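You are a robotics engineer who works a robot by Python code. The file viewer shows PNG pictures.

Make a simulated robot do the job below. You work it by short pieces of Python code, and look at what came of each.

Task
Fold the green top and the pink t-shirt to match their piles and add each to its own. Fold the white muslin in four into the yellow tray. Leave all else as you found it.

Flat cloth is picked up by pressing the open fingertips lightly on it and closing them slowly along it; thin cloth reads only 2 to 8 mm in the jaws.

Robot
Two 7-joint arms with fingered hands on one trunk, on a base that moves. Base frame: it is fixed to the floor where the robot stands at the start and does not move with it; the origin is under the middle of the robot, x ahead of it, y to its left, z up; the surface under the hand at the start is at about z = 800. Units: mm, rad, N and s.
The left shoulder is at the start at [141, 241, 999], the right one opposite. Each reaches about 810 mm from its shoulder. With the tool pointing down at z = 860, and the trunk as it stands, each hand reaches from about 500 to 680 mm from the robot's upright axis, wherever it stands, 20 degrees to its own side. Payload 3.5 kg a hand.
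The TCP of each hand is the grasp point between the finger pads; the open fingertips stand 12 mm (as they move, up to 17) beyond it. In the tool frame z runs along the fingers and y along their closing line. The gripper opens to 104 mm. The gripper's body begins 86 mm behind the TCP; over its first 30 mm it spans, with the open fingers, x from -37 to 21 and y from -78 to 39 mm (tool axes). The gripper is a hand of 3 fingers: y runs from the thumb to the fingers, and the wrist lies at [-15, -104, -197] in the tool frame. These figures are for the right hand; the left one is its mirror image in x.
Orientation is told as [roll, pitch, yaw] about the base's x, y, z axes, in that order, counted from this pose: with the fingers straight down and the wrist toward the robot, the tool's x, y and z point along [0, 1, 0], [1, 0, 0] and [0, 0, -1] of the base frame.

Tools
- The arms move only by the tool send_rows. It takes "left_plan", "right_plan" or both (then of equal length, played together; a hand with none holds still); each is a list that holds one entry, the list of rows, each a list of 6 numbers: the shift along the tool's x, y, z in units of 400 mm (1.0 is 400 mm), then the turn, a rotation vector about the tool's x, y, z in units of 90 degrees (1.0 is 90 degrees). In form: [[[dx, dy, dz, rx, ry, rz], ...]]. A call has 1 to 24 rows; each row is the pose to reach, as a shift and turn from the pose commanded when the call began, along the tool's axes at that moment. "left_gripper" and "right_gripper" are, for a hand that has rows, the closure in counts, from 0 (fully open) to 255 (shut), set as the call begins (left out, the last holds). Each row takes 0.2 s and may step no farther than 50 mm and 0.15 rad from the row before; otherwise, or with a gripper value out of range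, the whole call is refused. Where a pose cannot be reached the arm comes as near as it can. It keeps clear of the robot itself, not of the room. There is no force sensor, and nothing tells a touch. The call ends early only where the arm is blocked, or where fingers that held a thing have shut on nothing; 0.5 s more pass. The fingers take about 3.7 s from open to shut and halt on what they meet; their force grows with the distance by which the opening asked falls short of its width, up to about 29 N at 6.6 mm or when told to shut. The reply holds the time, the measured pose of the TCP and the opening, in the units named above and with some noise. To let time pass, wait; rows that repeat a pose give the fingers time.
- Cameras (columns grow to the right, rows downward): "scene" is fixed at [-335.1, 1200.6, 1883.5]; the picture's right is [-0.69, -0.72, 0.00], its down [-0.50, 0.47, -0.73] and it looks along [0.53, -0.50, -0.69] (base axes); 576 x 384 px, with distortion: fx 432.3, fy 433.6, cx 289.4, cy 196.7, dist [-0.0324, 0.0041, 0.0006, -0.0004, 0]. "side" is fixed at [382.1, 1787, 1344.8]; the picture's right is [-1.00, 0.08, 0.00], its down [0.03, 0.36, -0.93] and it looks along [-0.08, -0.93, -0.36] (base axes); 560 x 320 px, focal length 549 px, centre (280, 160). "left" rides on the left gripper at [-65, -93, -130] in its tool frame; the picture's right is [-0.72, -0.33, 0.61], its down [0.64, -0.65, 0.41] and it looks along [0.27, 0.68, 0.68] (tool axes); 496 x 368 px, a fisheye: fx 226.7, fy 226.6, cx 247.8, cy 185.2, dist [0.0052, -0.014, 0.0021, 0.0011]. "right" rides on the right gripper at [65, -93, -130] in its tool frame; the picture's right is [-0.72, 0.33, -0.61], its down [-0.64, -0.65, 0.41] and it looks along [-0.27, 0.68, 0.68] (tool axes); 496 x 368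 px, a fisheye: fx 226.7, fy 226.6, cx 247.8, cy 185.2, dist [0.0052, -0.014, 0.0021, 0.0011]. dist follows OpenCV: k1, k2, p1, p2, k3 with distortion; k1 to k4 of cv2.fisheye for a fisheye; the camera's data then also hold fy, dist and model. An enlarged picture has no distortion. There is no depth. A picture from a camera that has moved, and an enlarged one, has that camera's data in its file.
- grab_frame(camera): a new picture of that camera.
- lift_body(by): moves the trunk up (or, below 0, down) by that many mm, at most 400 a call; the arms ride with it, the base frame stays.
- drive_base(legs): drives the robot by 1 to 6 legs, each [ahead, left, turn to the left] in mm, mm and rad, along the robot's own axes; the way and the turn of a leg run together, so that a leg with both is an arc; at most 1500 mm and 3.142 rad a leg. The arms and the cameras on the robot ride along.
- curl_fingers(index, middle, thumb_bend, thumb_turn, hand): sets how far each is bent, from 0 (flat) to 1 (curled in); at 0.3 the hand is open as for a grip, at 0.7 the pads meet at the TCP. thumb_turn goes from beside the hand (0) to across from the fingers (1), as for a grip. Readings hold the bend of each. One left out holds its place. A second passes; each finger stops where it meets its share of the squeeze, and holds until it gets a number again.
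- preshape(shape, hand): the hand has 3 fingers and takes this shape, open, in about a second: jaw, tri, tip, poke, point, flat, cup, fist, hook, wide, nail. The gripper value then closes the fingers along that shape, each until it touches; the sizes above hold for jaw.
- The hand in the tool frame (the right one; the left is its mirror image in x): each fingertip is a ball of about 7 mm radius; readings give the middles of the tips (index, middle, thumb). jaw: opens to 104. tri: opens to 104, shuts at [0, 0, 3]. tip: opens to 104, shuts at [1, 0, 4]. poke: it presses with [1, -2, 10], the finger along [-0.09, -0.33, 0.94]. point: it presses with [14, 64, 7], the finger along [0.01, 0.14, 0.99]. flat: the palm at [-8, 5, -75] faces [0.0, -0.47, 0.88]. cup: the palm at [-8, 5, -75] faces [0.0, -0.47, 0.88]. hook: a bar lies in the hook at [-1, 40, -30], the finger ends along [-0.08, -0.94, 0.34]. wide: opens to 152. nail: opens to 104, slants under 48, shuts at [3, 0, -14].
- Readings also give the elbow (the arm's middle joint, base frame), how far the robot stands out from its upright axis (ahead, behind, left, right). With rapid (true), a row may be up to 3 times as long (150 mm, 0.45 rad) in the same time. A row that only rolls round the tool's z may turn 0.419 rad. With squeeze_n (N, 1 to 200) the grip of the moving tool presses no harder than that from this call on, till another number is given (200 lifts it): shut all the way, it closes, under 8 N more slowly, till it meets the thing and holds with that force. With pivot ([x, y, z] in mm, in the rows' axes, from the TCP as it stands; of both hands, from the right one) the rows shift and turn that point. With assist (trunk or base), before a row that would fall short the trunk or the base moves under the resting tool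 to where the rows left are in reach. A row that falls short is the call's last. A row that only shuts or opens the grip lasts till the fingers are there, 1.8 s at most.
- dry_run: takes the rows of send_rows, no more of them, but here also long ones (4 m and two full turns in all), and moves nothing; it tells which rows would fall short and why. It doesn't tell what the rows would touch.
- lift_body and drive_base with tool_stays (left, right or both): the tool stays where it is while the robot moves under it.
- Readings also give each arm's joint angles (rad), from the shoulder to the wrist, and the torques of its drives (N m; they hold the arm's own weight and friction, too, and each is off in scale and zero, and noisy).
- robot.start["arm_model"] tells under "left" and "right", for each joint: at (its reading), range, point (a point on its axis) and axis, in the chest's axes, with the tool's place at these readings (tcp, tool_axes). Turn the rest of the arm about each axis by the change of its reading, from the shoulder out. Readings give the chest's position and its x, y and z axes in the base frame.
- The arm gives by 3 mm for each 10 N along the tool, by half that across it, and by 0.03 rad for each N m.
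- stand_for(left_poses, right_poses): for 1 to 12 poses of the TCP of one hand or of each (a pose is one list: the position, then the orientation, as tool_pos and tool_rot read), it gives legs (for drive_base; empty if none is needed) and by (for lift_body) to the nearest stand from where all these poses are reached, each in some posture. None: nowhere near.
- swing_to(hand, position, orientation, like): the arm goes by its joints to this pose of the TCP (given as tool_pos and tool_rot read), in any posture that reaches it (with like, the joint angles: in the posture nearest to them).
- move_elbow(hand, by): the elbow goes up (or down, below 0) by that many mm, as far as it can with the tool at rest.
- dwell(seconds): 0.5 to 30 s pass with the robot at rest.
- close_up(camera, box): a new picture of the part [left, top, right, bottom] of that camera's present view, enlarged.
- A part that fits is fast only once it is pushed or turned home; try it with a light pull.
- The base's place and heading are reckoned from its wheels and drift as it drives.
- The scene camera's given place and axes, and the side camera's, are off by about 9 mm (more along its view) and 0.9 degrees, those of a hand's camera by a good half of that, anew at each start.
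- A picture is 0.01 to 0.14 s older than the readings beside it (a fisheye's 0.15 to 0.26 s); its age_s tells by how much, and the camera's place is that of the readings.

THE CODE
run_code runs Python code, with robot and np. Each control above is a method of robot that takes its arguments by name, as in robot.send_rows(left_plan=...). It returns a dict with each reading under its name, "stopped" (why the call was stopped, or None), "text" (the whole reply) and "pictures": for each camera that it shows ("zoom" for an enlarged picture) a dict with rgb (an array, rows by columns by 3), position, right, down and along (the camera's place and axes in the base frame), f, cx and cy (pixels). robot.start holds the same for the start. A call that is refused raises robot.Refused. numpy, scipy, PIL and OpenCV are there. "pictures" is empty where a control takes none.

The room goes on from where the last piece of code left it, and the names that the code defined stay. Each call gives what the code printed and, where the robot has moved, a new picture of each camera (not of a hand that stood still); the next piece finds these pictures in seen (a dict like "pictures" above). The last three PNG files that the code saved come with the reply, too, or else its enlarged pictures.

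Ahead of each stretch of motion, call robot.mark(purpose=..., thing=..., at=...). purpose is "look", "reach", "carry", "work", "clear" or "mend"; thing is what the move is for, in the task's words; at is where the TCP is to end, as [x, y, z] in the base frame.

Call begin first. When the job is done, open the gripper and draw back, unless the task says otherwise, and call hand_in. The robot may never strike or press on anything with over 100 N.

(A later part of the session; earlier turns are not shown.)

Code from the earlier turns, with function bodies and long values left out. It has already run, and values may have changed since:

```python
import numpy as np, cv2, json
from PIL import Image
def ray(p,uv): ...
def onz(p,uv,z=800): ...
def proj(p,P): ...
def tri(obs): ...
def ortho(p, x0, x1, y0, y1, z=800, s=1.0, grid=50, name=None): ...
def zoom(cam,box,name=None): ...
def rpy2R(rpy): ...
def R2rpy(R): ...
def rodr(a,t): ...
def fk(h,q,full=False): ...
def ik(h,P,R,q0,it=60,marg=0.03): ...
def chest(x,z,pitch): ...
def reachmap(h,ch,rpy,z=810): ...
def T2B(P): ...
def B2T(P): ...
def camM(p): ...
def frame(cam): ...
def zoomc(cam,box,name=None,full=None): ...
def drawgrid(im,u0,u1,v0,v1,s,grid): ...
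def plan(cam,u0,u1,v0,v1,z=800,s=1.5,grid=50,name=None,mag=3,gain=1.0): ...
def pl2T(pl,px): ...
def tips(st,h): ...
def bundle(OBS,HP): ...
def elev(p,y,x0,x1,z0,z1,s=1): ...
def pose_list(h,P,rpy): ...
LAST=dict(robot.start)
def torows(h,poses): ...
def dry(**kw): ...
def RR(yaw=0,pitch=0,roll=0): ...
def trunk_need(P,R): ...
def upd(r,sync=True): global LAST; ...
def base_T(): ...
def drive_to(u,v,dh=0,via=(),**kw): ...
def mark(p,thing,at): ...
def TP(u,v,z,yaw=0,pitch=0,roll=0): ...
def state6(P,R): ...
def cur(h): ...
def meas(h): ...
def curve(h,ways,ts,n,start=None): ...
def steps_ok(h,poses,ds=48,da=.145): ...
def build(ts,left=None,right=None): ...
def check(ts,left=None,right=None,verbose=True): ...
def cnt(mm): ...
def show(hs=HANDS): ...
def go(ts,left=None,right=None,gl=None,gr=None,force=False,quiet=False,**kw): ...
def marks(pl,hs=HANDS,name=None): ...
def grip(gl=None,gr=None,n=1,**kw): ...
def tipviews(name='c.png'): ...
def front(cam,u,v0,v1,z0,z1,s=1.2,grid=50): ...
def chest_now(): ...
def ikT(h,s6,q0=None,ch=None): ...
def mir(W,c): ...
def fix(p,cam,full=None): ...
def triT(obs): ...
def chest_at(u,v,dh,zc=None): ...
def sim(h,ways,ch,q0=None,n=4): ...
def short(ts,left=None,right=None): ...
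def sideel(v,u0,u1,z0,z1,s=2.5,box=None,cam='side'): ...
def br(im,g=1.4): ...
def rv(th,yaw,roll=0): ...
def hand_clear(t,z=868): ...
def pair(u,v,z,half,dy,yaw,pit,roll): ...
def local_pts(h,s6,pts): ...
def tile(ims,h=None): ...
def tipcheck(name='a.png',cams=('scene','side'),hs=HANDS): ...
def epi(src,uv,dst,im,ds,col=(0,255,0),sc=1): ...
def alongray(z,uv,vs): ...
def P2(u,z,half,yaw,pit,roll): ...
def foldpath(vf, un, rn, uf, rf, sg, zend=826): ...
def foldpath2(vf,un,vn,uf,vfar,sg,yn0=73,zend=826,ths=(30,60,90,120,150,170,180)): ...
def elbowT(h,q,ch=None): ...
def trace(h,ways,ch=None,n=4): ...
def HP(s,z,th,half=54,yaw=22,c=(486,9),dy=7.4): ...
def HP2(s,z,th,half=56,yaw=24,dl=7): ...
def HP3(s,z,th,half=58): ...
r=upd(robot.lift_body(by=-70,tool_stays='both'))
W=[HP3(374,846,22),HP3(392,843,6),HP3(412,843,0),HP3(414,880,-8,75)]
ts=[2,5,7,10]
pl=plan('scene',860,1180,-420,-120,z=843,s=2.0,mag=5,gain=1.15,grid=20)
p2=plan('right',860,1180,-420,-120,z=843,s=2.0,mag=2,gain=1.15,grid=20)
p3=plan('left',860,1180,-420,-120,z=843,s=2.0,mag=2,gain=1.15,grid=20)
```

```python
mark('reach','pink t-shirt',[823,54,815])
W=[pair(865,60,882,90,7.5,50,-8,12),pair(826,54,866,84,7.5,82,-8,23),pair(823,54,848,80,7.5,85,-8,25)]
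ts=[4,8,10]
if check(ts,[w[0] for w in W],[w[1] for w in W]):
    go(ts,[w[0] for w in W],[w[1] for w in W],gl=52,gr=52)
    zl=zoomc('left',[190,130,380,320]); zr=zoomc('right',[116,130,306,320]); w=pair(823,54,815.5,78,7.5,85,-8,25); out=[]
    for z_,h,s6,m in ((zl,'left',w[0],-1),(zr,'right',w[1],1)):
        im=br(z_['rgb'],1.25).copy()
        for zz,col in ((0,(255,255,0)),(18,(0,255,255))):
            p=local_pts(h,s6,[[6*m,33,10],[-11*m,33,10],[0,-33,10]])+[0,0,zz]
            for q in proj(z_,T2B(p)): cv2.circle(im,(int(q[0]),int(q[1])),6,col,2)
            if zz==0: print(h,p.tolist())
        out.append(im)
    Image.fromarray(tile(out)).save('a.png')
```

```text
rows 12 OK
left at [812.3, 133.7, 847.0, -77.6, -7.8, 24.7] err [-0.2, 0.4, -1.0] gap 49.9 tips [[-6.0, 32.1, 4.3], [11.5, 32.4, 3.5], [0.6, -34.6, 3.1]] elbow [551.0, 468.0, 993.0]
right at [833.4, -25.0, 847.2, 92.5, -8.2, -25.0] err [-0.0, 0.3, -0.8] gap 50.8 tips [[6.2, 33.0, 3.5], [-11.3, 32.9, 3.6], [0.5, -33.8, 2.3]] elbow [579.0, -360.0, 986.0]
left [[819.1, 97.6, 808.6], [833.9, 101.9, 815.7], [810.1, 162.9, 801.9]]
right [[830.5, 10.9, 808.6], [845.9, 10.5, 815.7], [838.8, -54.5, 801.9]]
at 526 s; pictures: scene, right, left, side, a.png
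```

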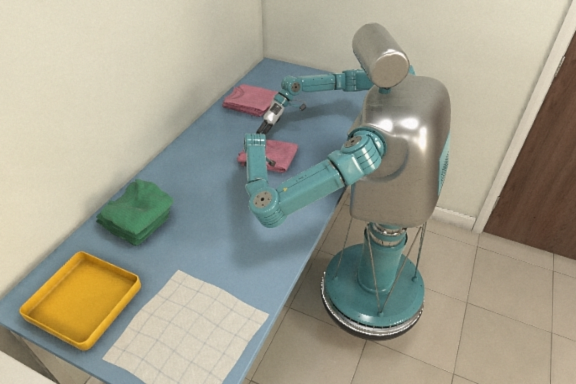

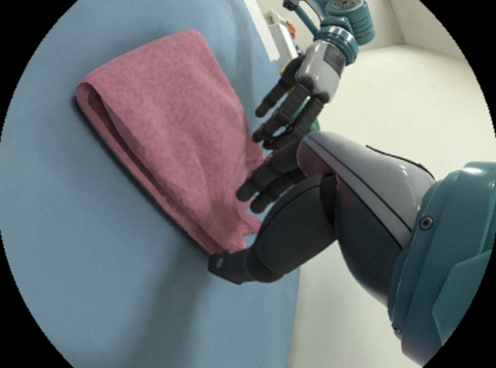

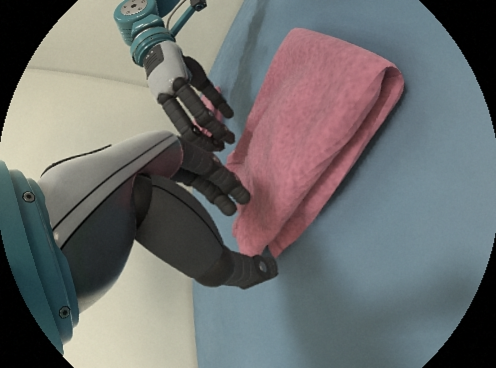

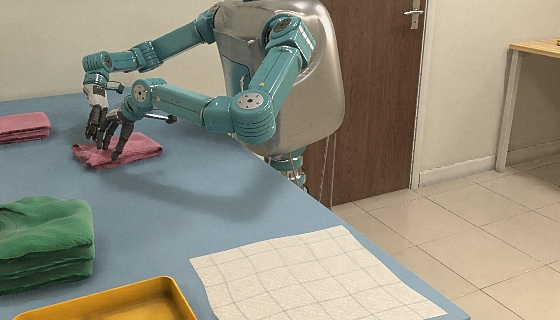

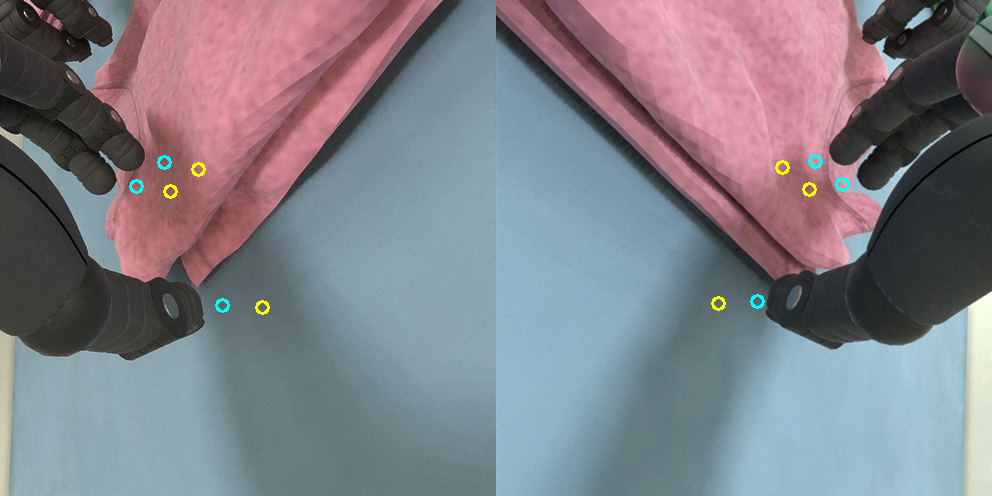

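```python
W=[pair(821,54,828,78,7.5,85,-8,25),pair(821,54,815.5,78,7.5,85,-8,25)]
go([2,4],[w[0] for w in W],[w[1] for w in W],quiet=True)
W=[pair(821,54,813.5,73,7.5,85,-8,25),pair(821,54,812.5,68,7.5,85,-8,25)]
go([4,10],[w[0] for w in W],[w[1] for w in W],gl=0,gr=0)
zl=zoomc('left',[190,130,380,320]); zr=zoomc('right',[116,130,306,320]); Image.fromarray(tile([br(zl['rgb'],1.25),br(zr['rgb'],1.25)])).save('a.png')
```

```text
left at [812.0, 121.5, 815.6, -77.5, -8.3, 25.1] err [-0.2, 0.1, 3.1] gap 0.0 tips [[-5.7, 23.3, 2.9], [10.5, -10.4, -1.9], [-1.7, 9.1, 0.3]] elbow [549.0, 458.0, 975.0]
right at [830.3, -13.8, 816.0, 92.5, -8.5, -25.3] err [0.4, -0.3, 3.5] gap 1.8 tips [[6.0, 21.3, 2.7], [-9.8, -9.1, -0.6], [1.4, 6.4, -0.7]] elbow [575.0, -351.0, 969.0]
at 533 s; pictures: scene, right, left, side, a.png
```

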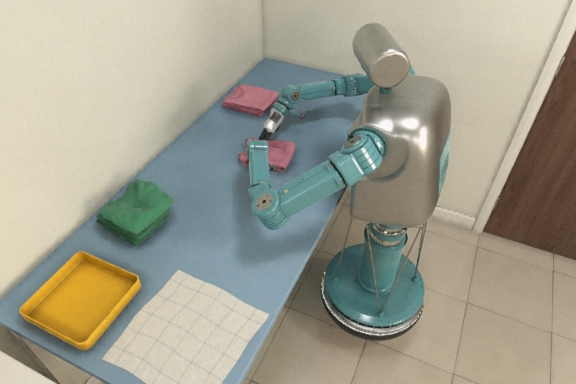

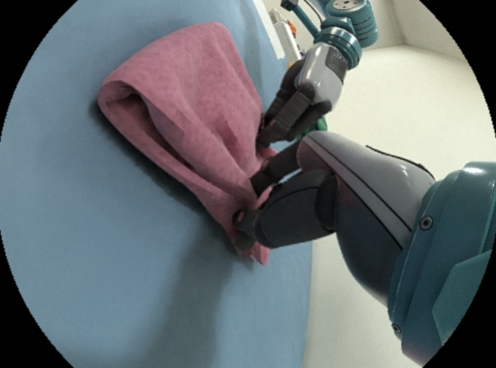

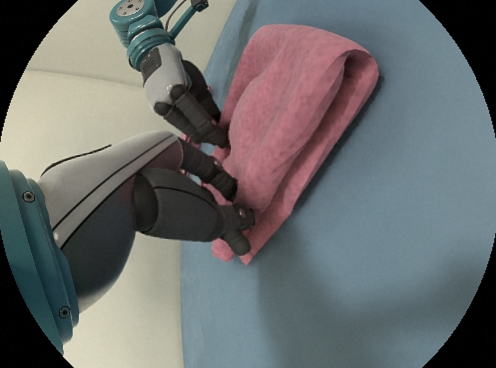

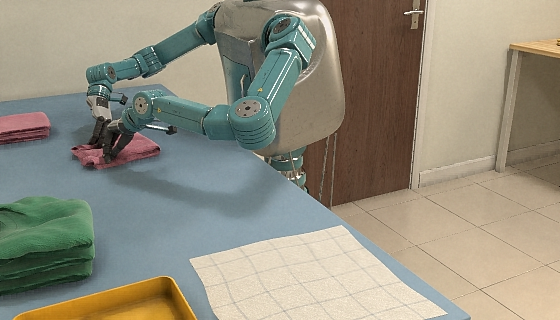

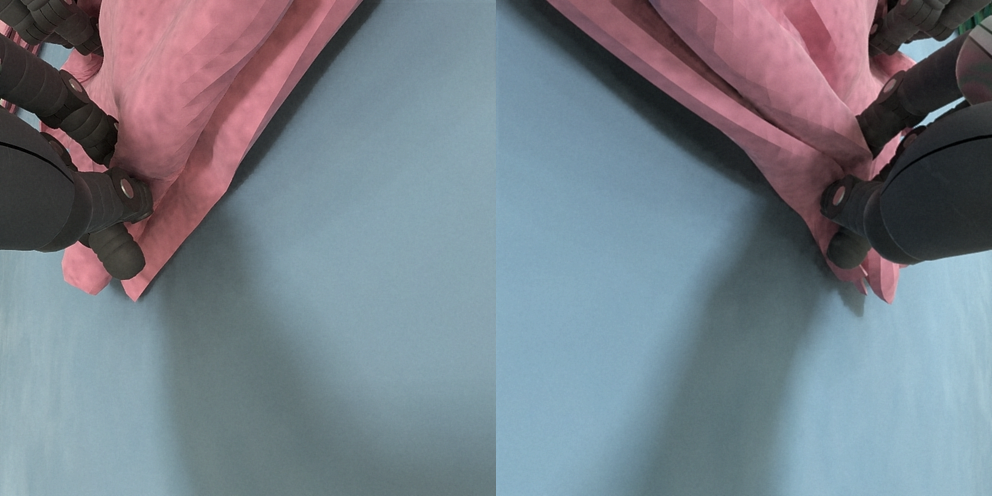

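```python
mark('mend','pink t-shirt',[821,54,850])
W=[pair(821,54,819,80,7.5,85,-8,25),pair(821,54,832,86,7.5,85,-10,23)]
go([2,4],[w[0] for w in W],[w[1] for w in W],quiet=True)
W=[pair(821,54,838,88,7.5,85,-12,22),pair(821,54,852,88,7.5,85,-20,16),pair(820,54,856,86,7.5,85,-24,12)]
go([2,5,7],[w[0] for w in W],[w[1] for w in W],gl=56,gr=56)
zl=zoomc('left',[190,20,440,320]); zr=zoomc('right',[56,20,306,320]); Image.fromarray(tile([br(zl['rgb'],1.25),br(zr['rgb'],1.25)])).save('a.png')
p1=plan('left',640,920,-90,200,z=808,s=2.0,mag=1,grid=20,gain=1.15)
p2=plan('right',640,920,-90,200,z=808,s=2.0,mag=1,grid=20,gain=1.15)
Image.fromarray(tile([p1['im'],p2['im']])).save('b.png')
```

```text
left at [808.8, 139.6, 854.9, -77.7, -24.0, 12.1] err [0.1, 0.4, -1.1] gap 54.7 tips [[-5.8, 34.7, 4.3], [11.5, 35.3, 4.4], [-0.2, -35.6, 2.7]] elbow [531.0, 484.0, 987.0]
right at [831.7, -31.3, 854.7, 92.2, -23.9, -11.9] err [0.4, -0.1, -1.3] gap 56.4 tips [[5.6, 35.1, 3.4], [-11.4, 35.1, 3.0], [0.1, -36.1, 2.9]] elbow [574.0, -352.0, 971.0]
at 537 s; pictures: scene, right, left, side, a.png, b.png
```

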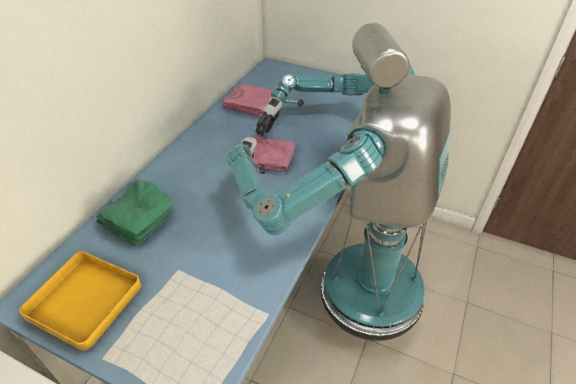

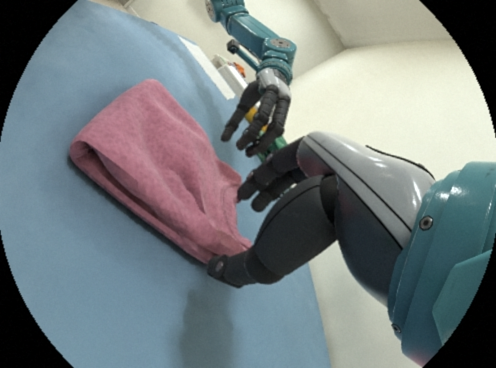

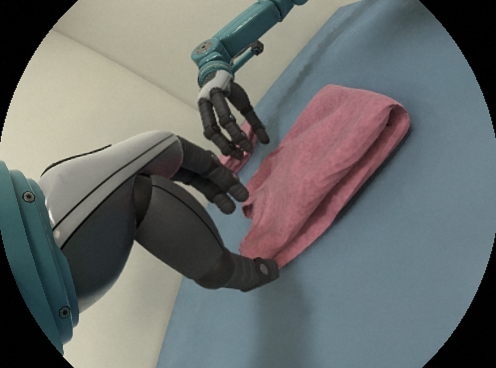

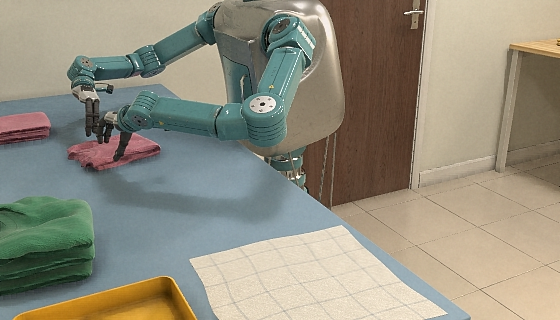

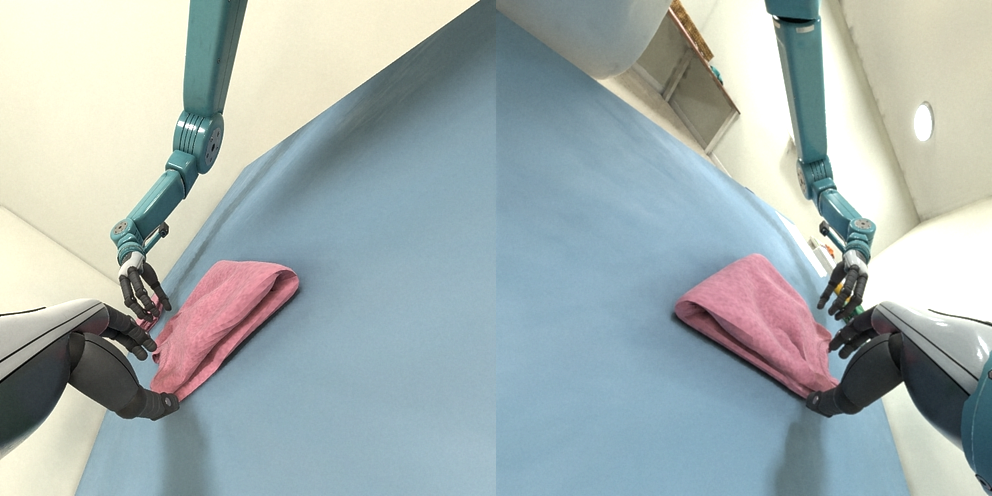

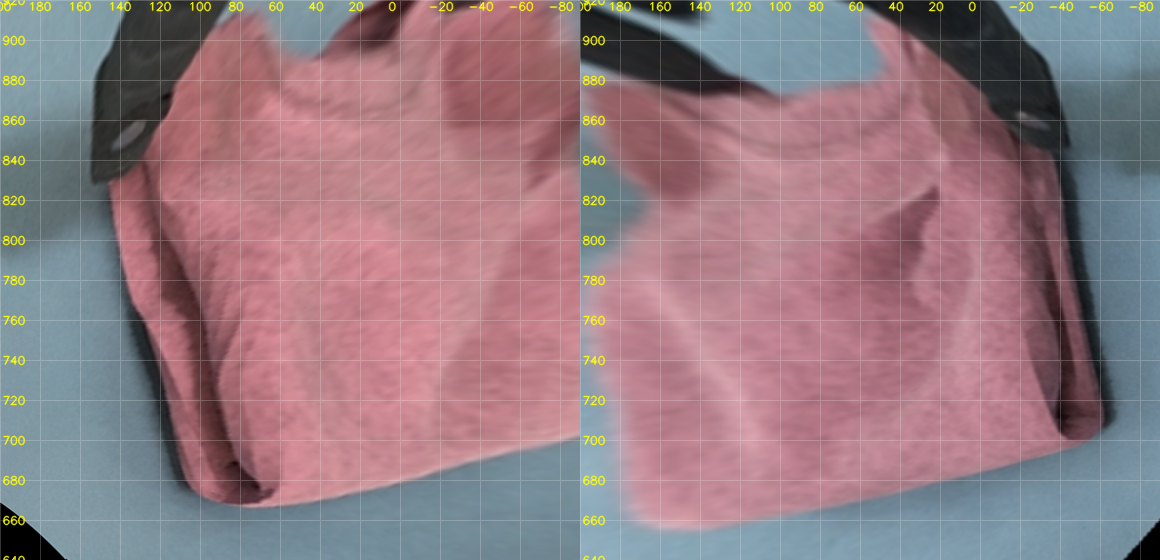

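```python
mark('reach','pink t-shirt',[822,52,816])
def PB(half,z,pit=-24,roll=12): return pair(821,52,z,half,10,86,pit,roll)
W=[PB(81,840),PB(80,826)]
go([2,4],[w[0] for w in W],[w[1] for w in W],quiet=True)
for g,half,z in ((38,77,822),(24,74,819),(12,71,816.6)):
    w=PB(half,z); go([3],[w[0]],[w[1]],gl=g,gr=g)
zl=zoomc('left',[190,130,380,320]); zr=zoomc('right',[116,130,306,320]); Image.fromarray(tile([br(zl['rgb'],1.25),br(zr['rgb'],1.25)])).save('a.png')
```

```text
left at [807.3, 128.2, 821.2, -75.9, -24.0, 12.1] err [-0.3, 0.4, -0.8] gap 28.3 tips [[-6.0, 14.7, 1.3], [11.4, 19.9, 2.3], [-1.2, -7.3, -1.3]] elbow [529.0, 476.0, 972.0]
right at [834.3, -24.2, 820.5, 95.9, -23.8, -11.9] err [-0.1, -0.4, -1.5] gap 29.7 tips [[5.1, 11.7, 1.3], [-11.6, 19.6, 2.0], [1.8, -6.1, -2.3]] elbow [578.0, -331.0, 958.0]
left at [808.3, 125.1, 819.0, -75.9, -24.1, 12.1] err [0.2, 0.2, 0.0] gap 22.1 tips [[-6.3, 18.7, 4.2], [11.2, 17.9, 2.1], [0.2, -16.4, 1.8]] elbow [530.0, 474.0, 970.0]
right at [833.7, -21.0, 817.9, 95.9, -23.8, -12.0] err [-0.2, -0.2, -1.1] gap 20.0 tips [[5.8, 13.3, 2.6], [-11.0, 15.7, 3.3], [1.2, -7.2, 0.0]] elbow [578.0, -329.0, 956.0]
left at [808.4, 122.3, 815.7, -75.9, -24.0, 12.1] err [-0.3, 0.3, -0.9] gap 9.7 tips [[-5.6, 8.7, 2.5], [11.3, 11.9, 3.1], [0.3, -9.3, 2.2]] elbow [531.0, 471.0, 968.0]
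right at [833.1, -18.7, 816.1, 95.9, -23.8, -12.0] err [-0.2, -0.8, -0.5] gap 11.0 tips [[6.0, 12.6, 3.8], [-11.3, 11.9, 3.3], [1.5, -6.4, 0.9]] elbow [579.0, -328.0, 955.0]
at 542 s; pictures: scene, right, left, side, a.png
```

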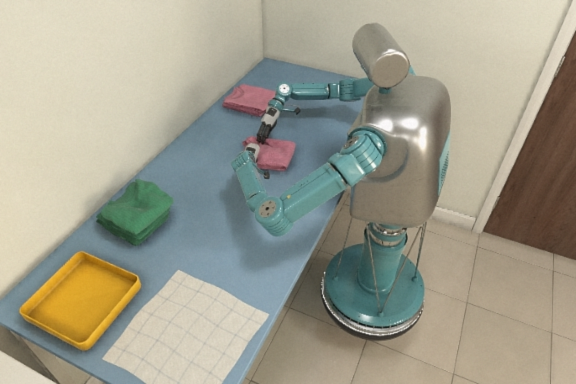

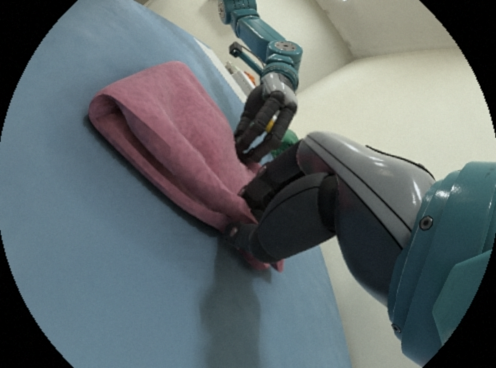

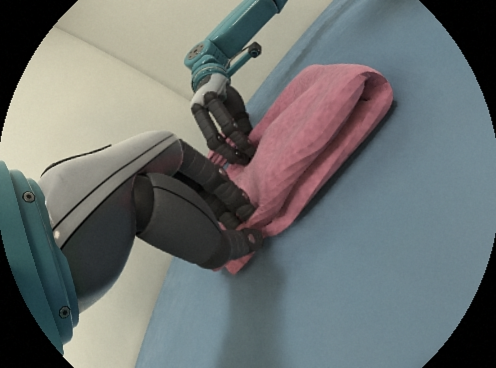

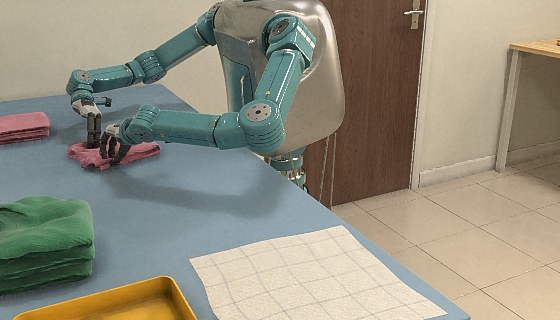

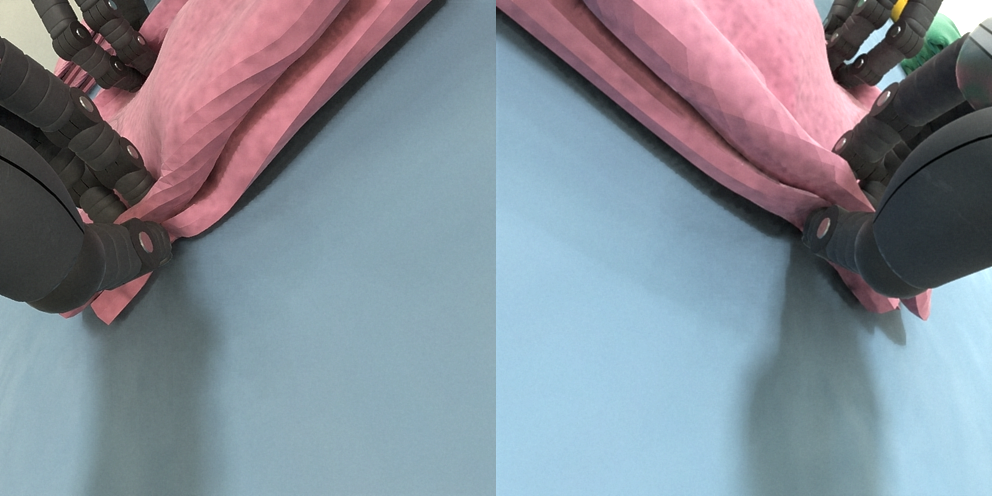

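```python
w=PB(70,814.8); go([4],[w[0]],[w[1]],gl=0,gr=0)
mark('carry','pink t-shirt',[1062,-268,868])
W=[pair(819,52,835,71,10,86,-24,14),pair(812,51,862,72,10,86,-24,18)]
go([2,4],[w[0] for w in W],[w[1] for w in W])
zl=zoomc('left',[190,130,380,320]); zr=zoomc('right',[116,130,306,320]); Image.fromarray(tile([br(zl['rgb'],1.25),br(zr['rgb'],1.25)])).save('a.png')
Image.fromarray(sideel(130,620,920,790,920,s=2.8)).save('b.png')
```

```text
left at [808.9, 121.4, 815.4, -75.9, -24.1, 12.2] err [0.1, 0.5, 0.6] gap 5.1 tips [[-7.5, 8.1, 4.3], [11.4, 9.5, 2.7], [-0.5, -7.7, 1.8]] elbow [531.0, 470.0, 967.0]
right at [833.6, -17.5, 815.4, 95.8, -23.9, -12.1] err [0.5, -0.5, 0.6] gap 6.0 tips [[7.1, 11.1, 4.4], [-10.3, 11.2, 3.7], [1.5, -5.8, 1.9]] elbow [578.0, -327.0, 955.0]
left at [799.9, 122.5, 861.3, -75.9, -24.0, 18.0] err [0.4, 0.6, -0.7] gap 2.5 tips [[-4.4, 8.6, 3.9], [10.5, 7.9, 3.3], [0.1, -7.9, 2.5]] elbow [526.0, 488.0, 985.0]
right at [824.4, -20.0, 860.5, 95.8, -24.1, -17.8] err [-0.1, -0.0, -1.5] gap 5.8 tips [[7.1, 11.1, 4.4], [-10.3, 11.2, 3.7], [1.5, -5.8, 1.9]] elbow [569.0, -359.0, 967.0]
at 546 s; pictures: scene, right, left, side, a.png, b.png
```

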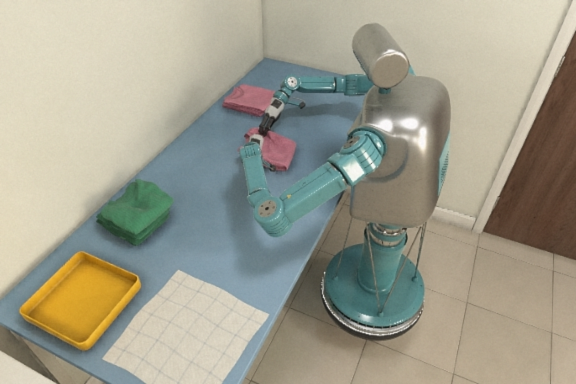

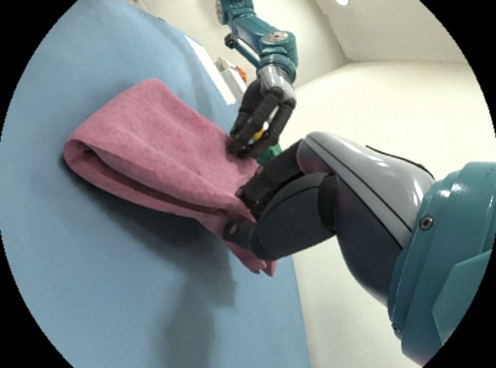

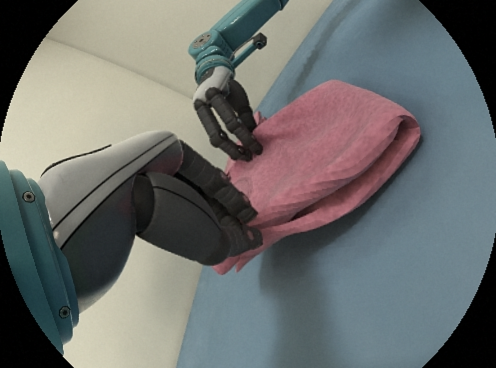

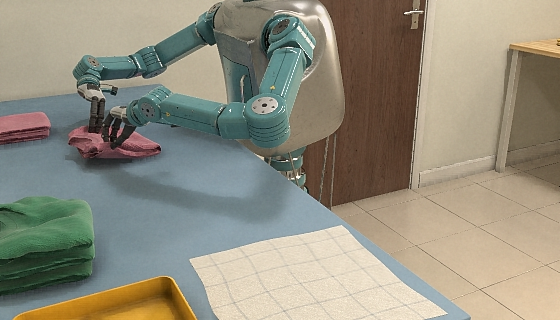

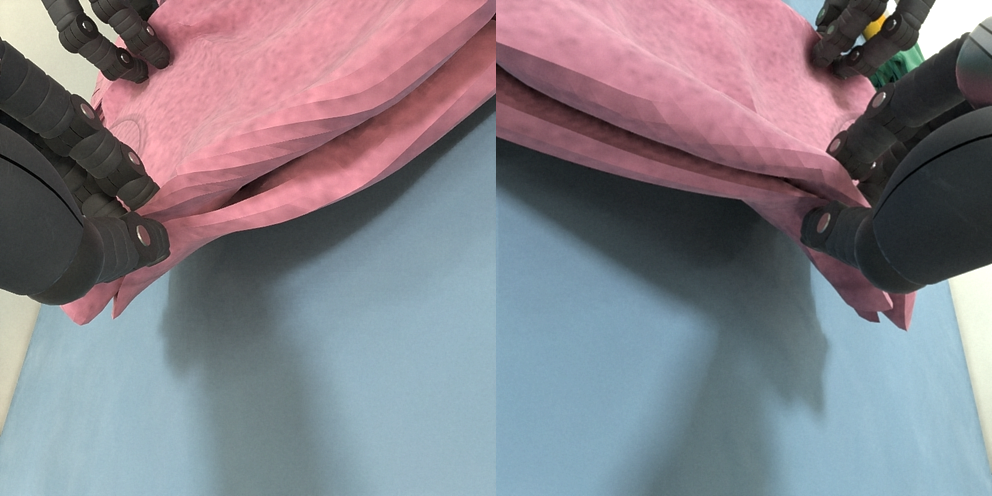

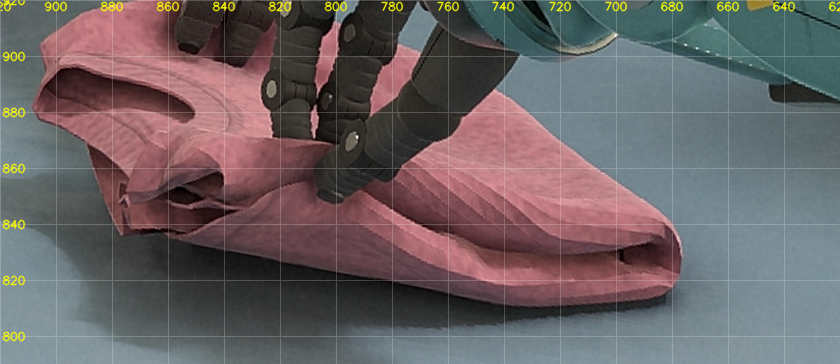

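```python
W=[pair(805,48,915,72,8,86,-24,26),pair(825,35,975,72,4,85,-23,33),pair(880,5,1010,72,0,85,-22,36)]
ts=[3,6,10]
if check(ts,[w[0] for w in W],[w[1] for w in W]):
    go(ts,[w[0] for w in W],[w[1] for w in W])
    print(LAST['stands out'])
    Image.fromarray(sideel(70,700,1000,790,1060,s=2.2)).save('b.png')
```

```text
rows 10 OK
left at [880.4, 76.4, 1009.3, -85.1, -21.8, 35.9] err [0.4, -0.6, -0.7] gap 2.5 tips [[-6.1, 8.2, 4.9], [11.0, 8.3, 3.7], [0.1, -7.9, 2.5]] elbow [599.0, 434.0, 1036.0]
right at [880.6, -67.1, 1008.6, 84.9, -22.2, -36.1] err [0.6, -0.1, -1.4] gap 5.1 tips [[7.6, 10.3, 3.9], [-12.3, 10.4, 3.8], [1.5, -5.8, 1.9]] elbow [571.0, -397.0, 1028.0]
[650.0, 240.0, 480.0, 510.0]
at 548 s; pictures: scene, right, left, side, b.png
```

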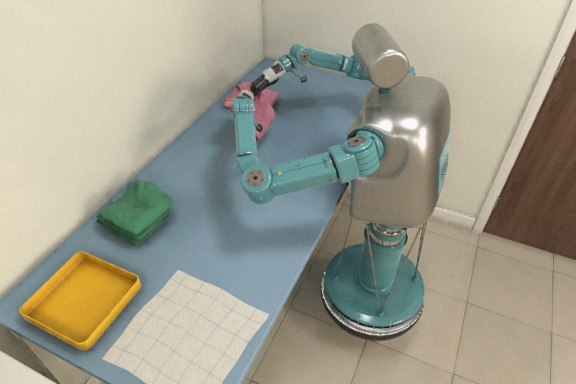

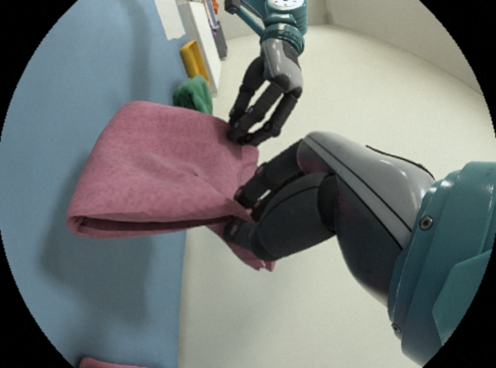

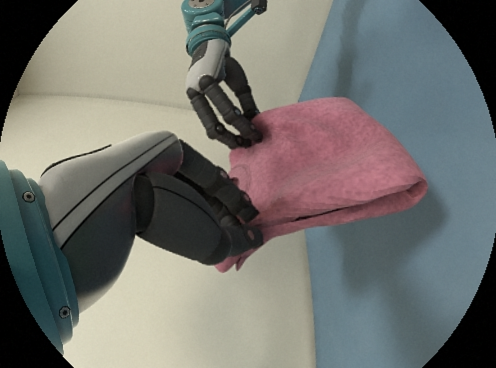

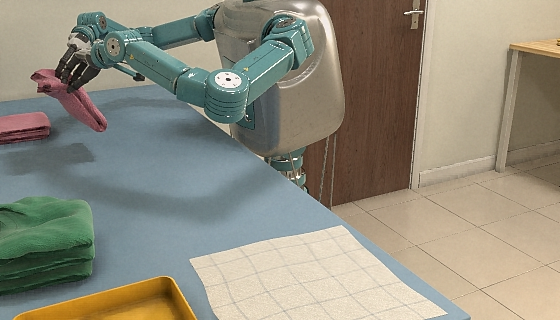

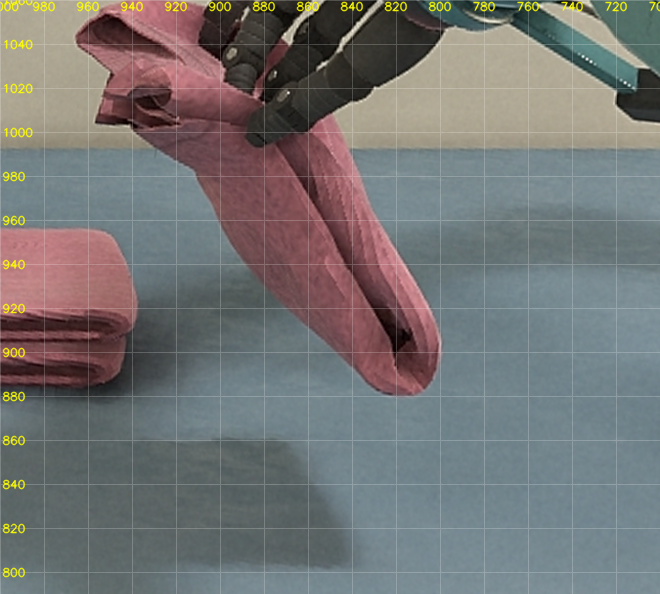

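```python
w=pair(975,-10,1012,72,0,85,-21,38)
go([4],[w[0]],[w[1]],quiet=True); print(LAST['stands out'])
so=LAST['stands out'][3]; bv=max(-200,-750+so+65); print(bv)
drive_to(262,bv,-1); show(); print(LAST['stands out'])
p1=plan('left',840,1160,-420,-120,z=843,s=2.0,mag=1,gain=1.15,grid=20)
p2=plan('right',840,1160,-420,-120,z=843,s=2.0,mag=1,gain=1.15,grid=20)
Image.fromarray(tile([p1['im'],p2['im']])).save('a.png')
Image.fromarray(sideel(-180,840,1160,790,1060,s=2.2)).save('b.png')
```

```text
[740.0, 240.0, 410.0, 450.0]
-200
base [ 266.1 -208.2   -0.6] stopped None
left at [982.0, -182.6, 1010.8, -85.4, -21.0, 37.9] err [0.0, 0.0, 0.0] gap 0.9 tips [[-6.9, 7.1, 4.1], [10.1, 9.1, 3.7], [-1.0, -7.7, 2.4]] elbow [644.0, 124.0, 1049.0]
right at [981.6, -326.5, 1010.2, 84.5, -21.1, -37.6] err [0.0, 0.0, 0.0] gap 5.1 tips [[7.6, 10.3, 3.9], [-12.3, 10.4, 3.8], [1.5, -5.8, 1.9]] elbow [617.0, -583.0, 1039.0]
[740.0, 240.0, 410.0, 450.0]
at 553 s; pictures: scene, right, left, side, a.png, b.png
```

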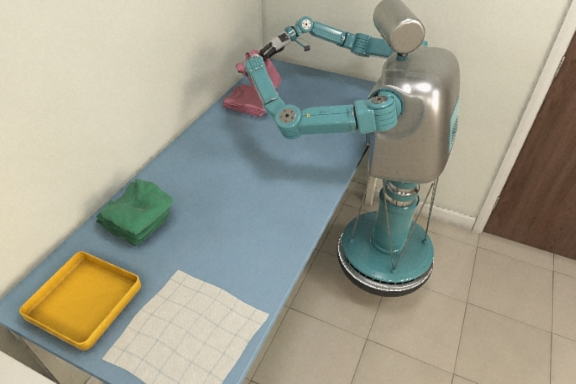

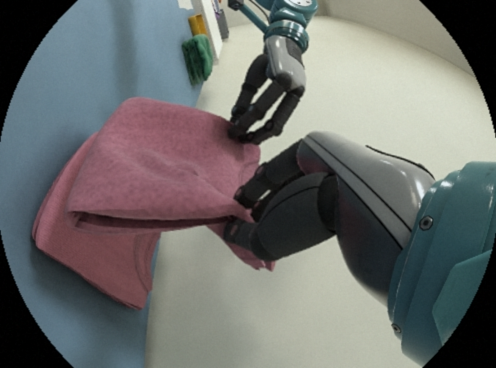

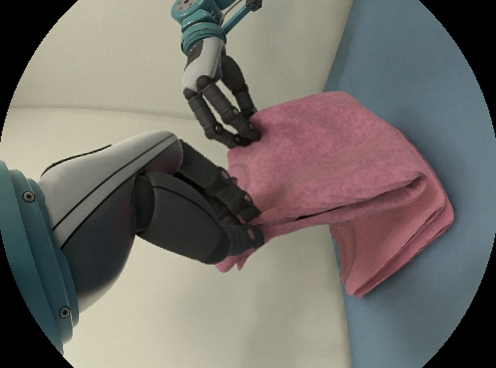

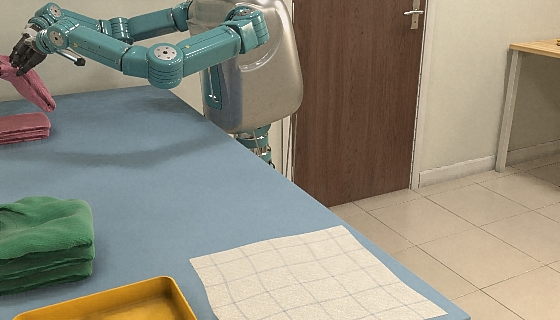

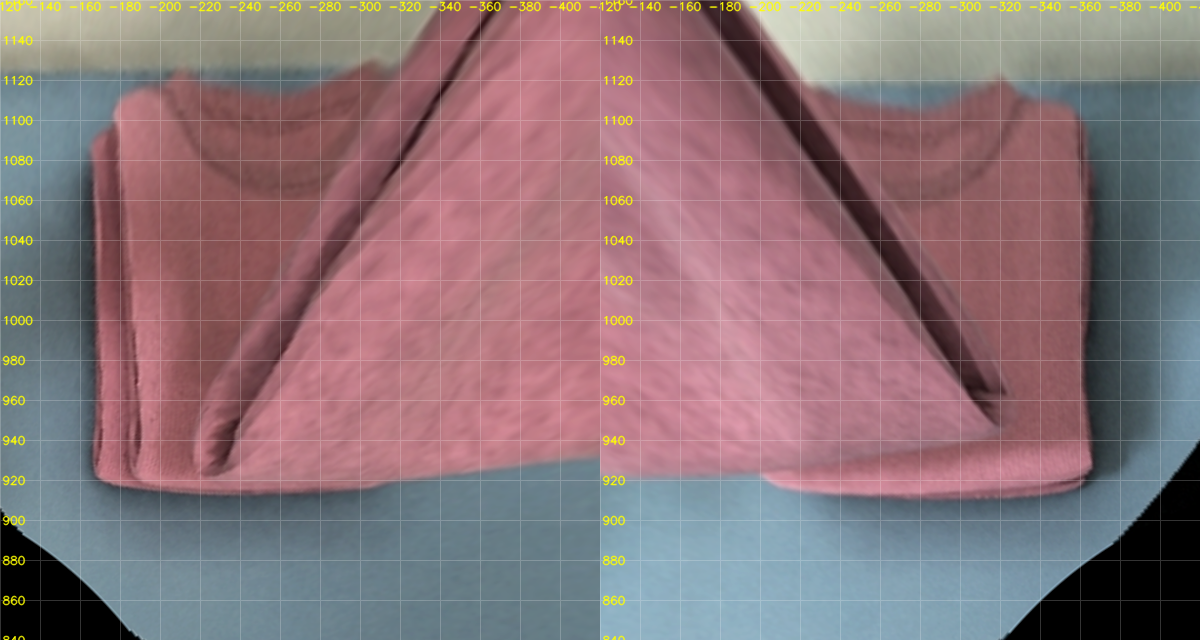

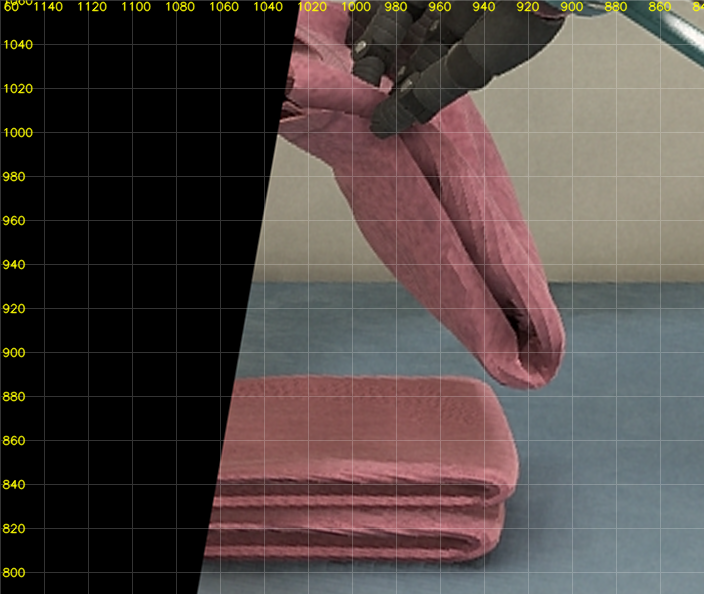

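```python
for ro in (40,44,48,52):
    W=[pair(995,-271,972,72,0,85,-21,38),pair(1026,-271,945,73,0,85,-22,39+(ro-40)*.4),pair(1049,-271,905,73,0,85,-24,40+(ro-40)*.8),pair(1058,-271,866,73,0,85,-26,ro)]
    ts=[3,6,9,12]
    if check(ts,[w[0] for w in W],[w[1] for w in W],False): break
print(ro)
go(ts,[w[0] for w in W],[w[1] for w in W])
p1=plan('left',860,1160,-420,-120,z=850,s=2.0,mag=1,gain=1.15,grid=20)
p2=plan('right',860,1160,-420,-120,z=850,s=2.0,mag=1,gain=1.15,grid=20)
Image.fromarray(tile([p1['im'],p2['im']])).save('a.png')
Image.fromarray(sideel(-185,860,1080,790,930,s=3.5)).save('b.png')
```

```text
48
left at [1057.9, -198.5, 866.2, -85.1, -25.8, 48.2] err [-0.1, -0.5, 0.2] gap 1.2 tips [[-6.9, 7.1, 4.1], [10.1, 9.1, 3.7], [-1.0, -7.7, 2.4]] elbow [640.0, 11.0, 995.0]
right at [1057.8, -344.1, 866.6, 85.1, -25.5, -48.0] err [-0.2, -0.1, 0.6] gap 4.6 tips [[6.9, 11.4, 3.8], [-12.3, 11.4, 3.6], [0.4, -6.1, 1.8]] elbow [632.0, -491.0, 995.0]
at 557 s; pictures: scene, right, left, side, a.png, b.png
```

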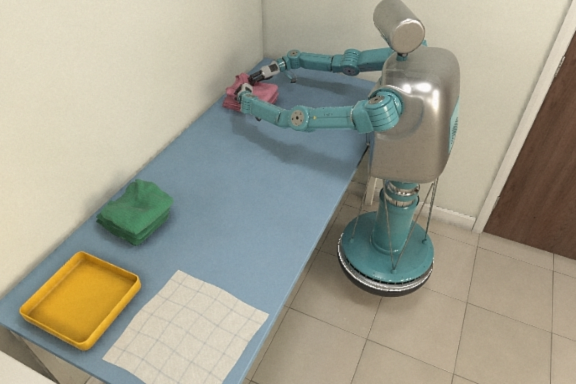

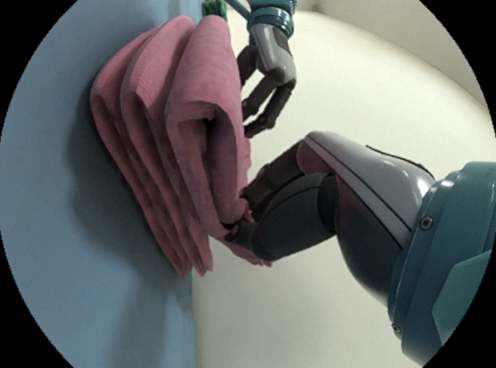

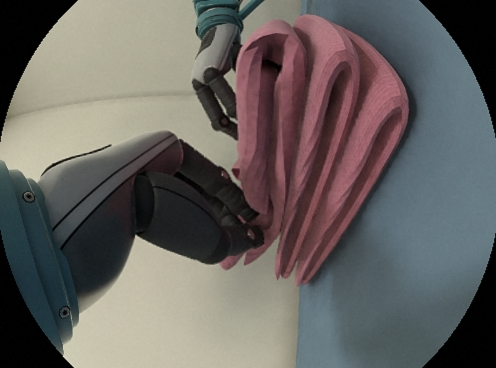

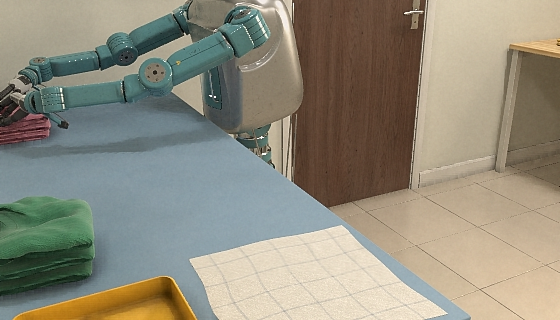

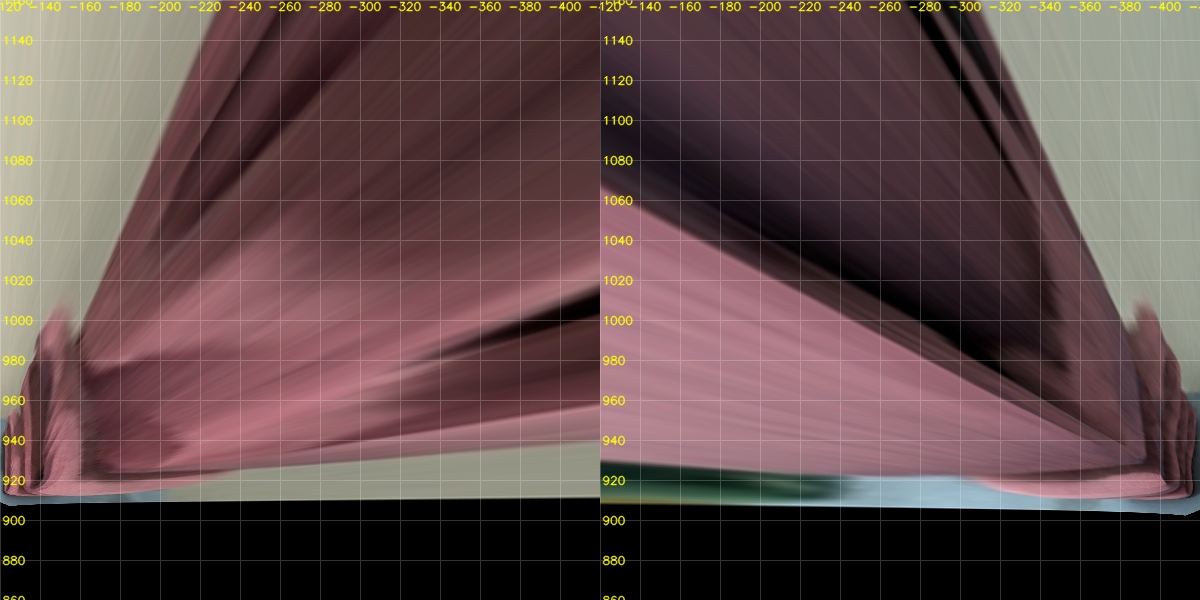

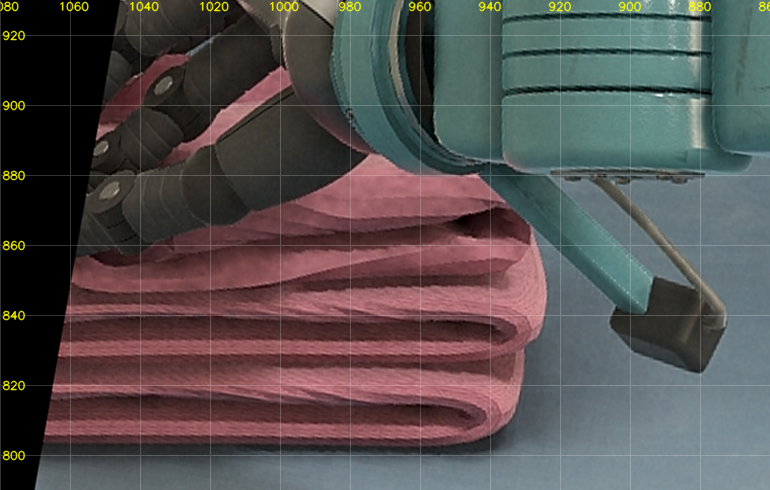

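```python
mark('clear','pink t-shirt',[1000,-271,950])
W=[pair(1058,-271,869,84,0,85,-26,48),pair(1057,-271,873,96,0,85,-26,48),pair(1055,-271,880,104,0,85,-26,48)]
go([2,4,6],[w[0] for w in W],[w[1] for w in W],gl=40,gr=40,quiet=True)
W=[pair(1048,-271,912,110,0,84,-24,46),pair(1015,-268,965,108,0,76,-20,32)]
if check([2,6],[w[0] for w in W],[w[1] for w in W]):
    go([2,6],[w[0] for w in W],[w[1] for w in W])
    print(LAST['stands out'])
    p1=plan('left',860,1160,-420,-120,z=865,s=2.0,mag=1,gain=1.15,grid=20)
    p2=plan('right',860,1160,-420,-120,z=865,s=2.0,mag=1,gain=1.15,grid=20)
    Image.fromarray(tile([p1['im'],p2['im']])).save('a.png')
    zs=zoomc('scene',[215,70,290,120]); zd=zoomc('side',[0,90,80,145])
    Image.fromarray(tile([br(zs['rgb'],1.2),br(zd['rgb'],1.2)])).save('b.png')
```

```text
rows 6 OK
left at [1015.4, -159.9, 964.7, -76.0, -19.9, 32.1] err [0.4, 0.1, -0.3] gap 39.1 tips [[-5.9, 27.0, 3.9], [11.1, 27.2, 3.7], [0.9, -28.4, 3.3]] elbow [648.0, 107.0, 1046.0]
right at [1014.9, -376.8, 965.0, 75.9, -20.1, -31.9] err [-0.1, -0.8, 0.0] gap 38.4 tips [[5.9, 27.4, 3.7], [-10.6, 26.5, 4.8], [0.0, -28.1, 3.7]] elbow [622.0, -574.0, 1037.0]
[780.0, 240.0, 390.0, 440.0]
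at 561 s; pictures: scene, right, left, side, a.png, b.png
```

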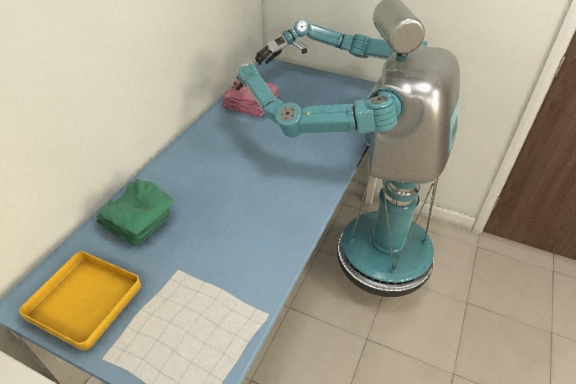

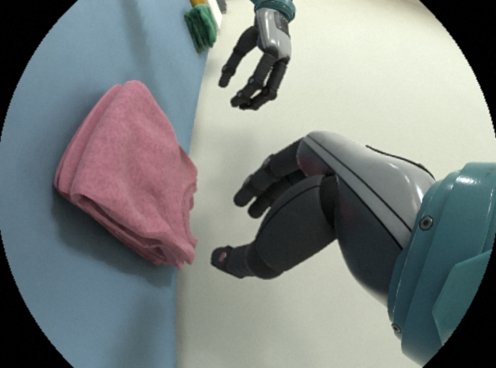

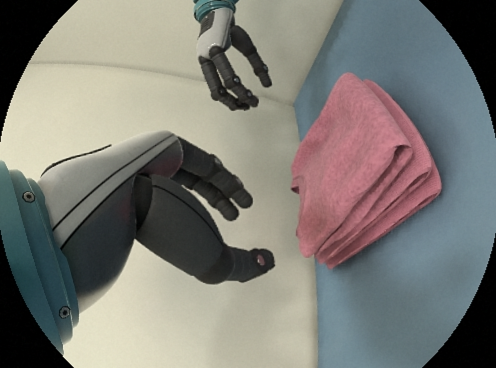

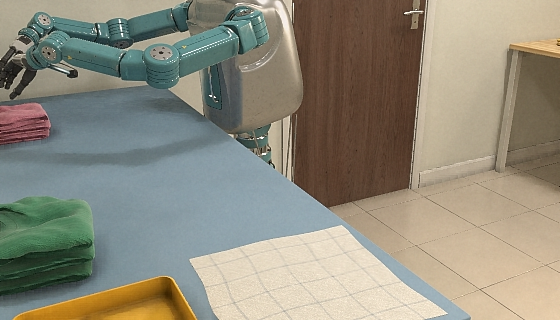

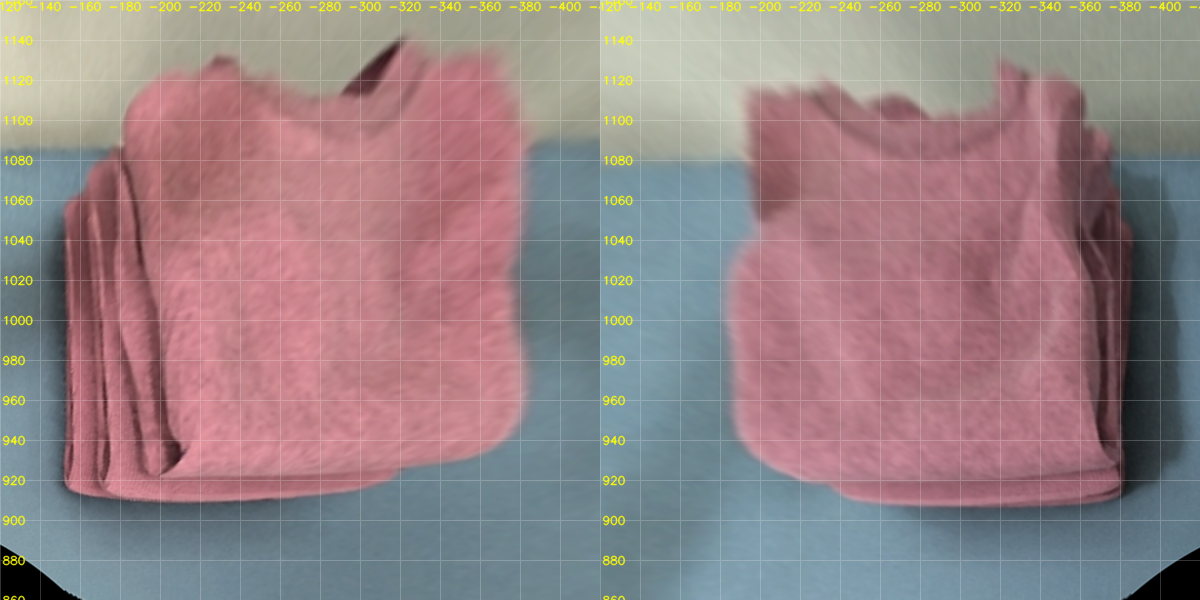

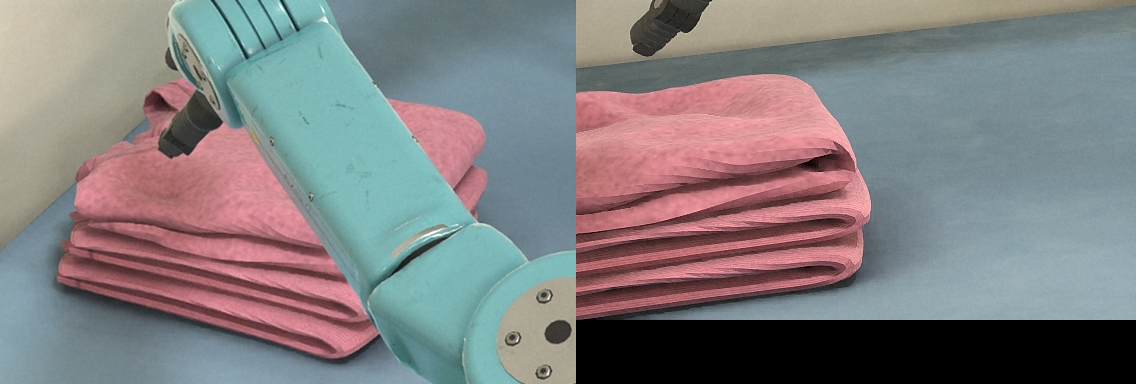

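```python
pl=plan('scene',400,840,600,1060,z=802,s=1.8,mag=3,gain=1.0,grid=50)
p2=plan('scene',780,1180,680,1080,z=846,s=1.8,mag=3,gain=1.0,grid=50)
Image.fromarray(tile([pl['im'],p2['im']])).save('a.png')
p3=plan('side',400,840,600,1060,z=802,s=1.8,mag=3,gain=1.0,grid=50,name='b.png')
zl=zoomc('right',[165,0,245,70]); zs=zoom('scene',[0,230,230,384])
Image.fromarray(tile([br(zl['rgb'],1.1),zs['rgb']])).save('c.png')
```

```text
at 561 s; pictures: a.png, b.png, c.png
```

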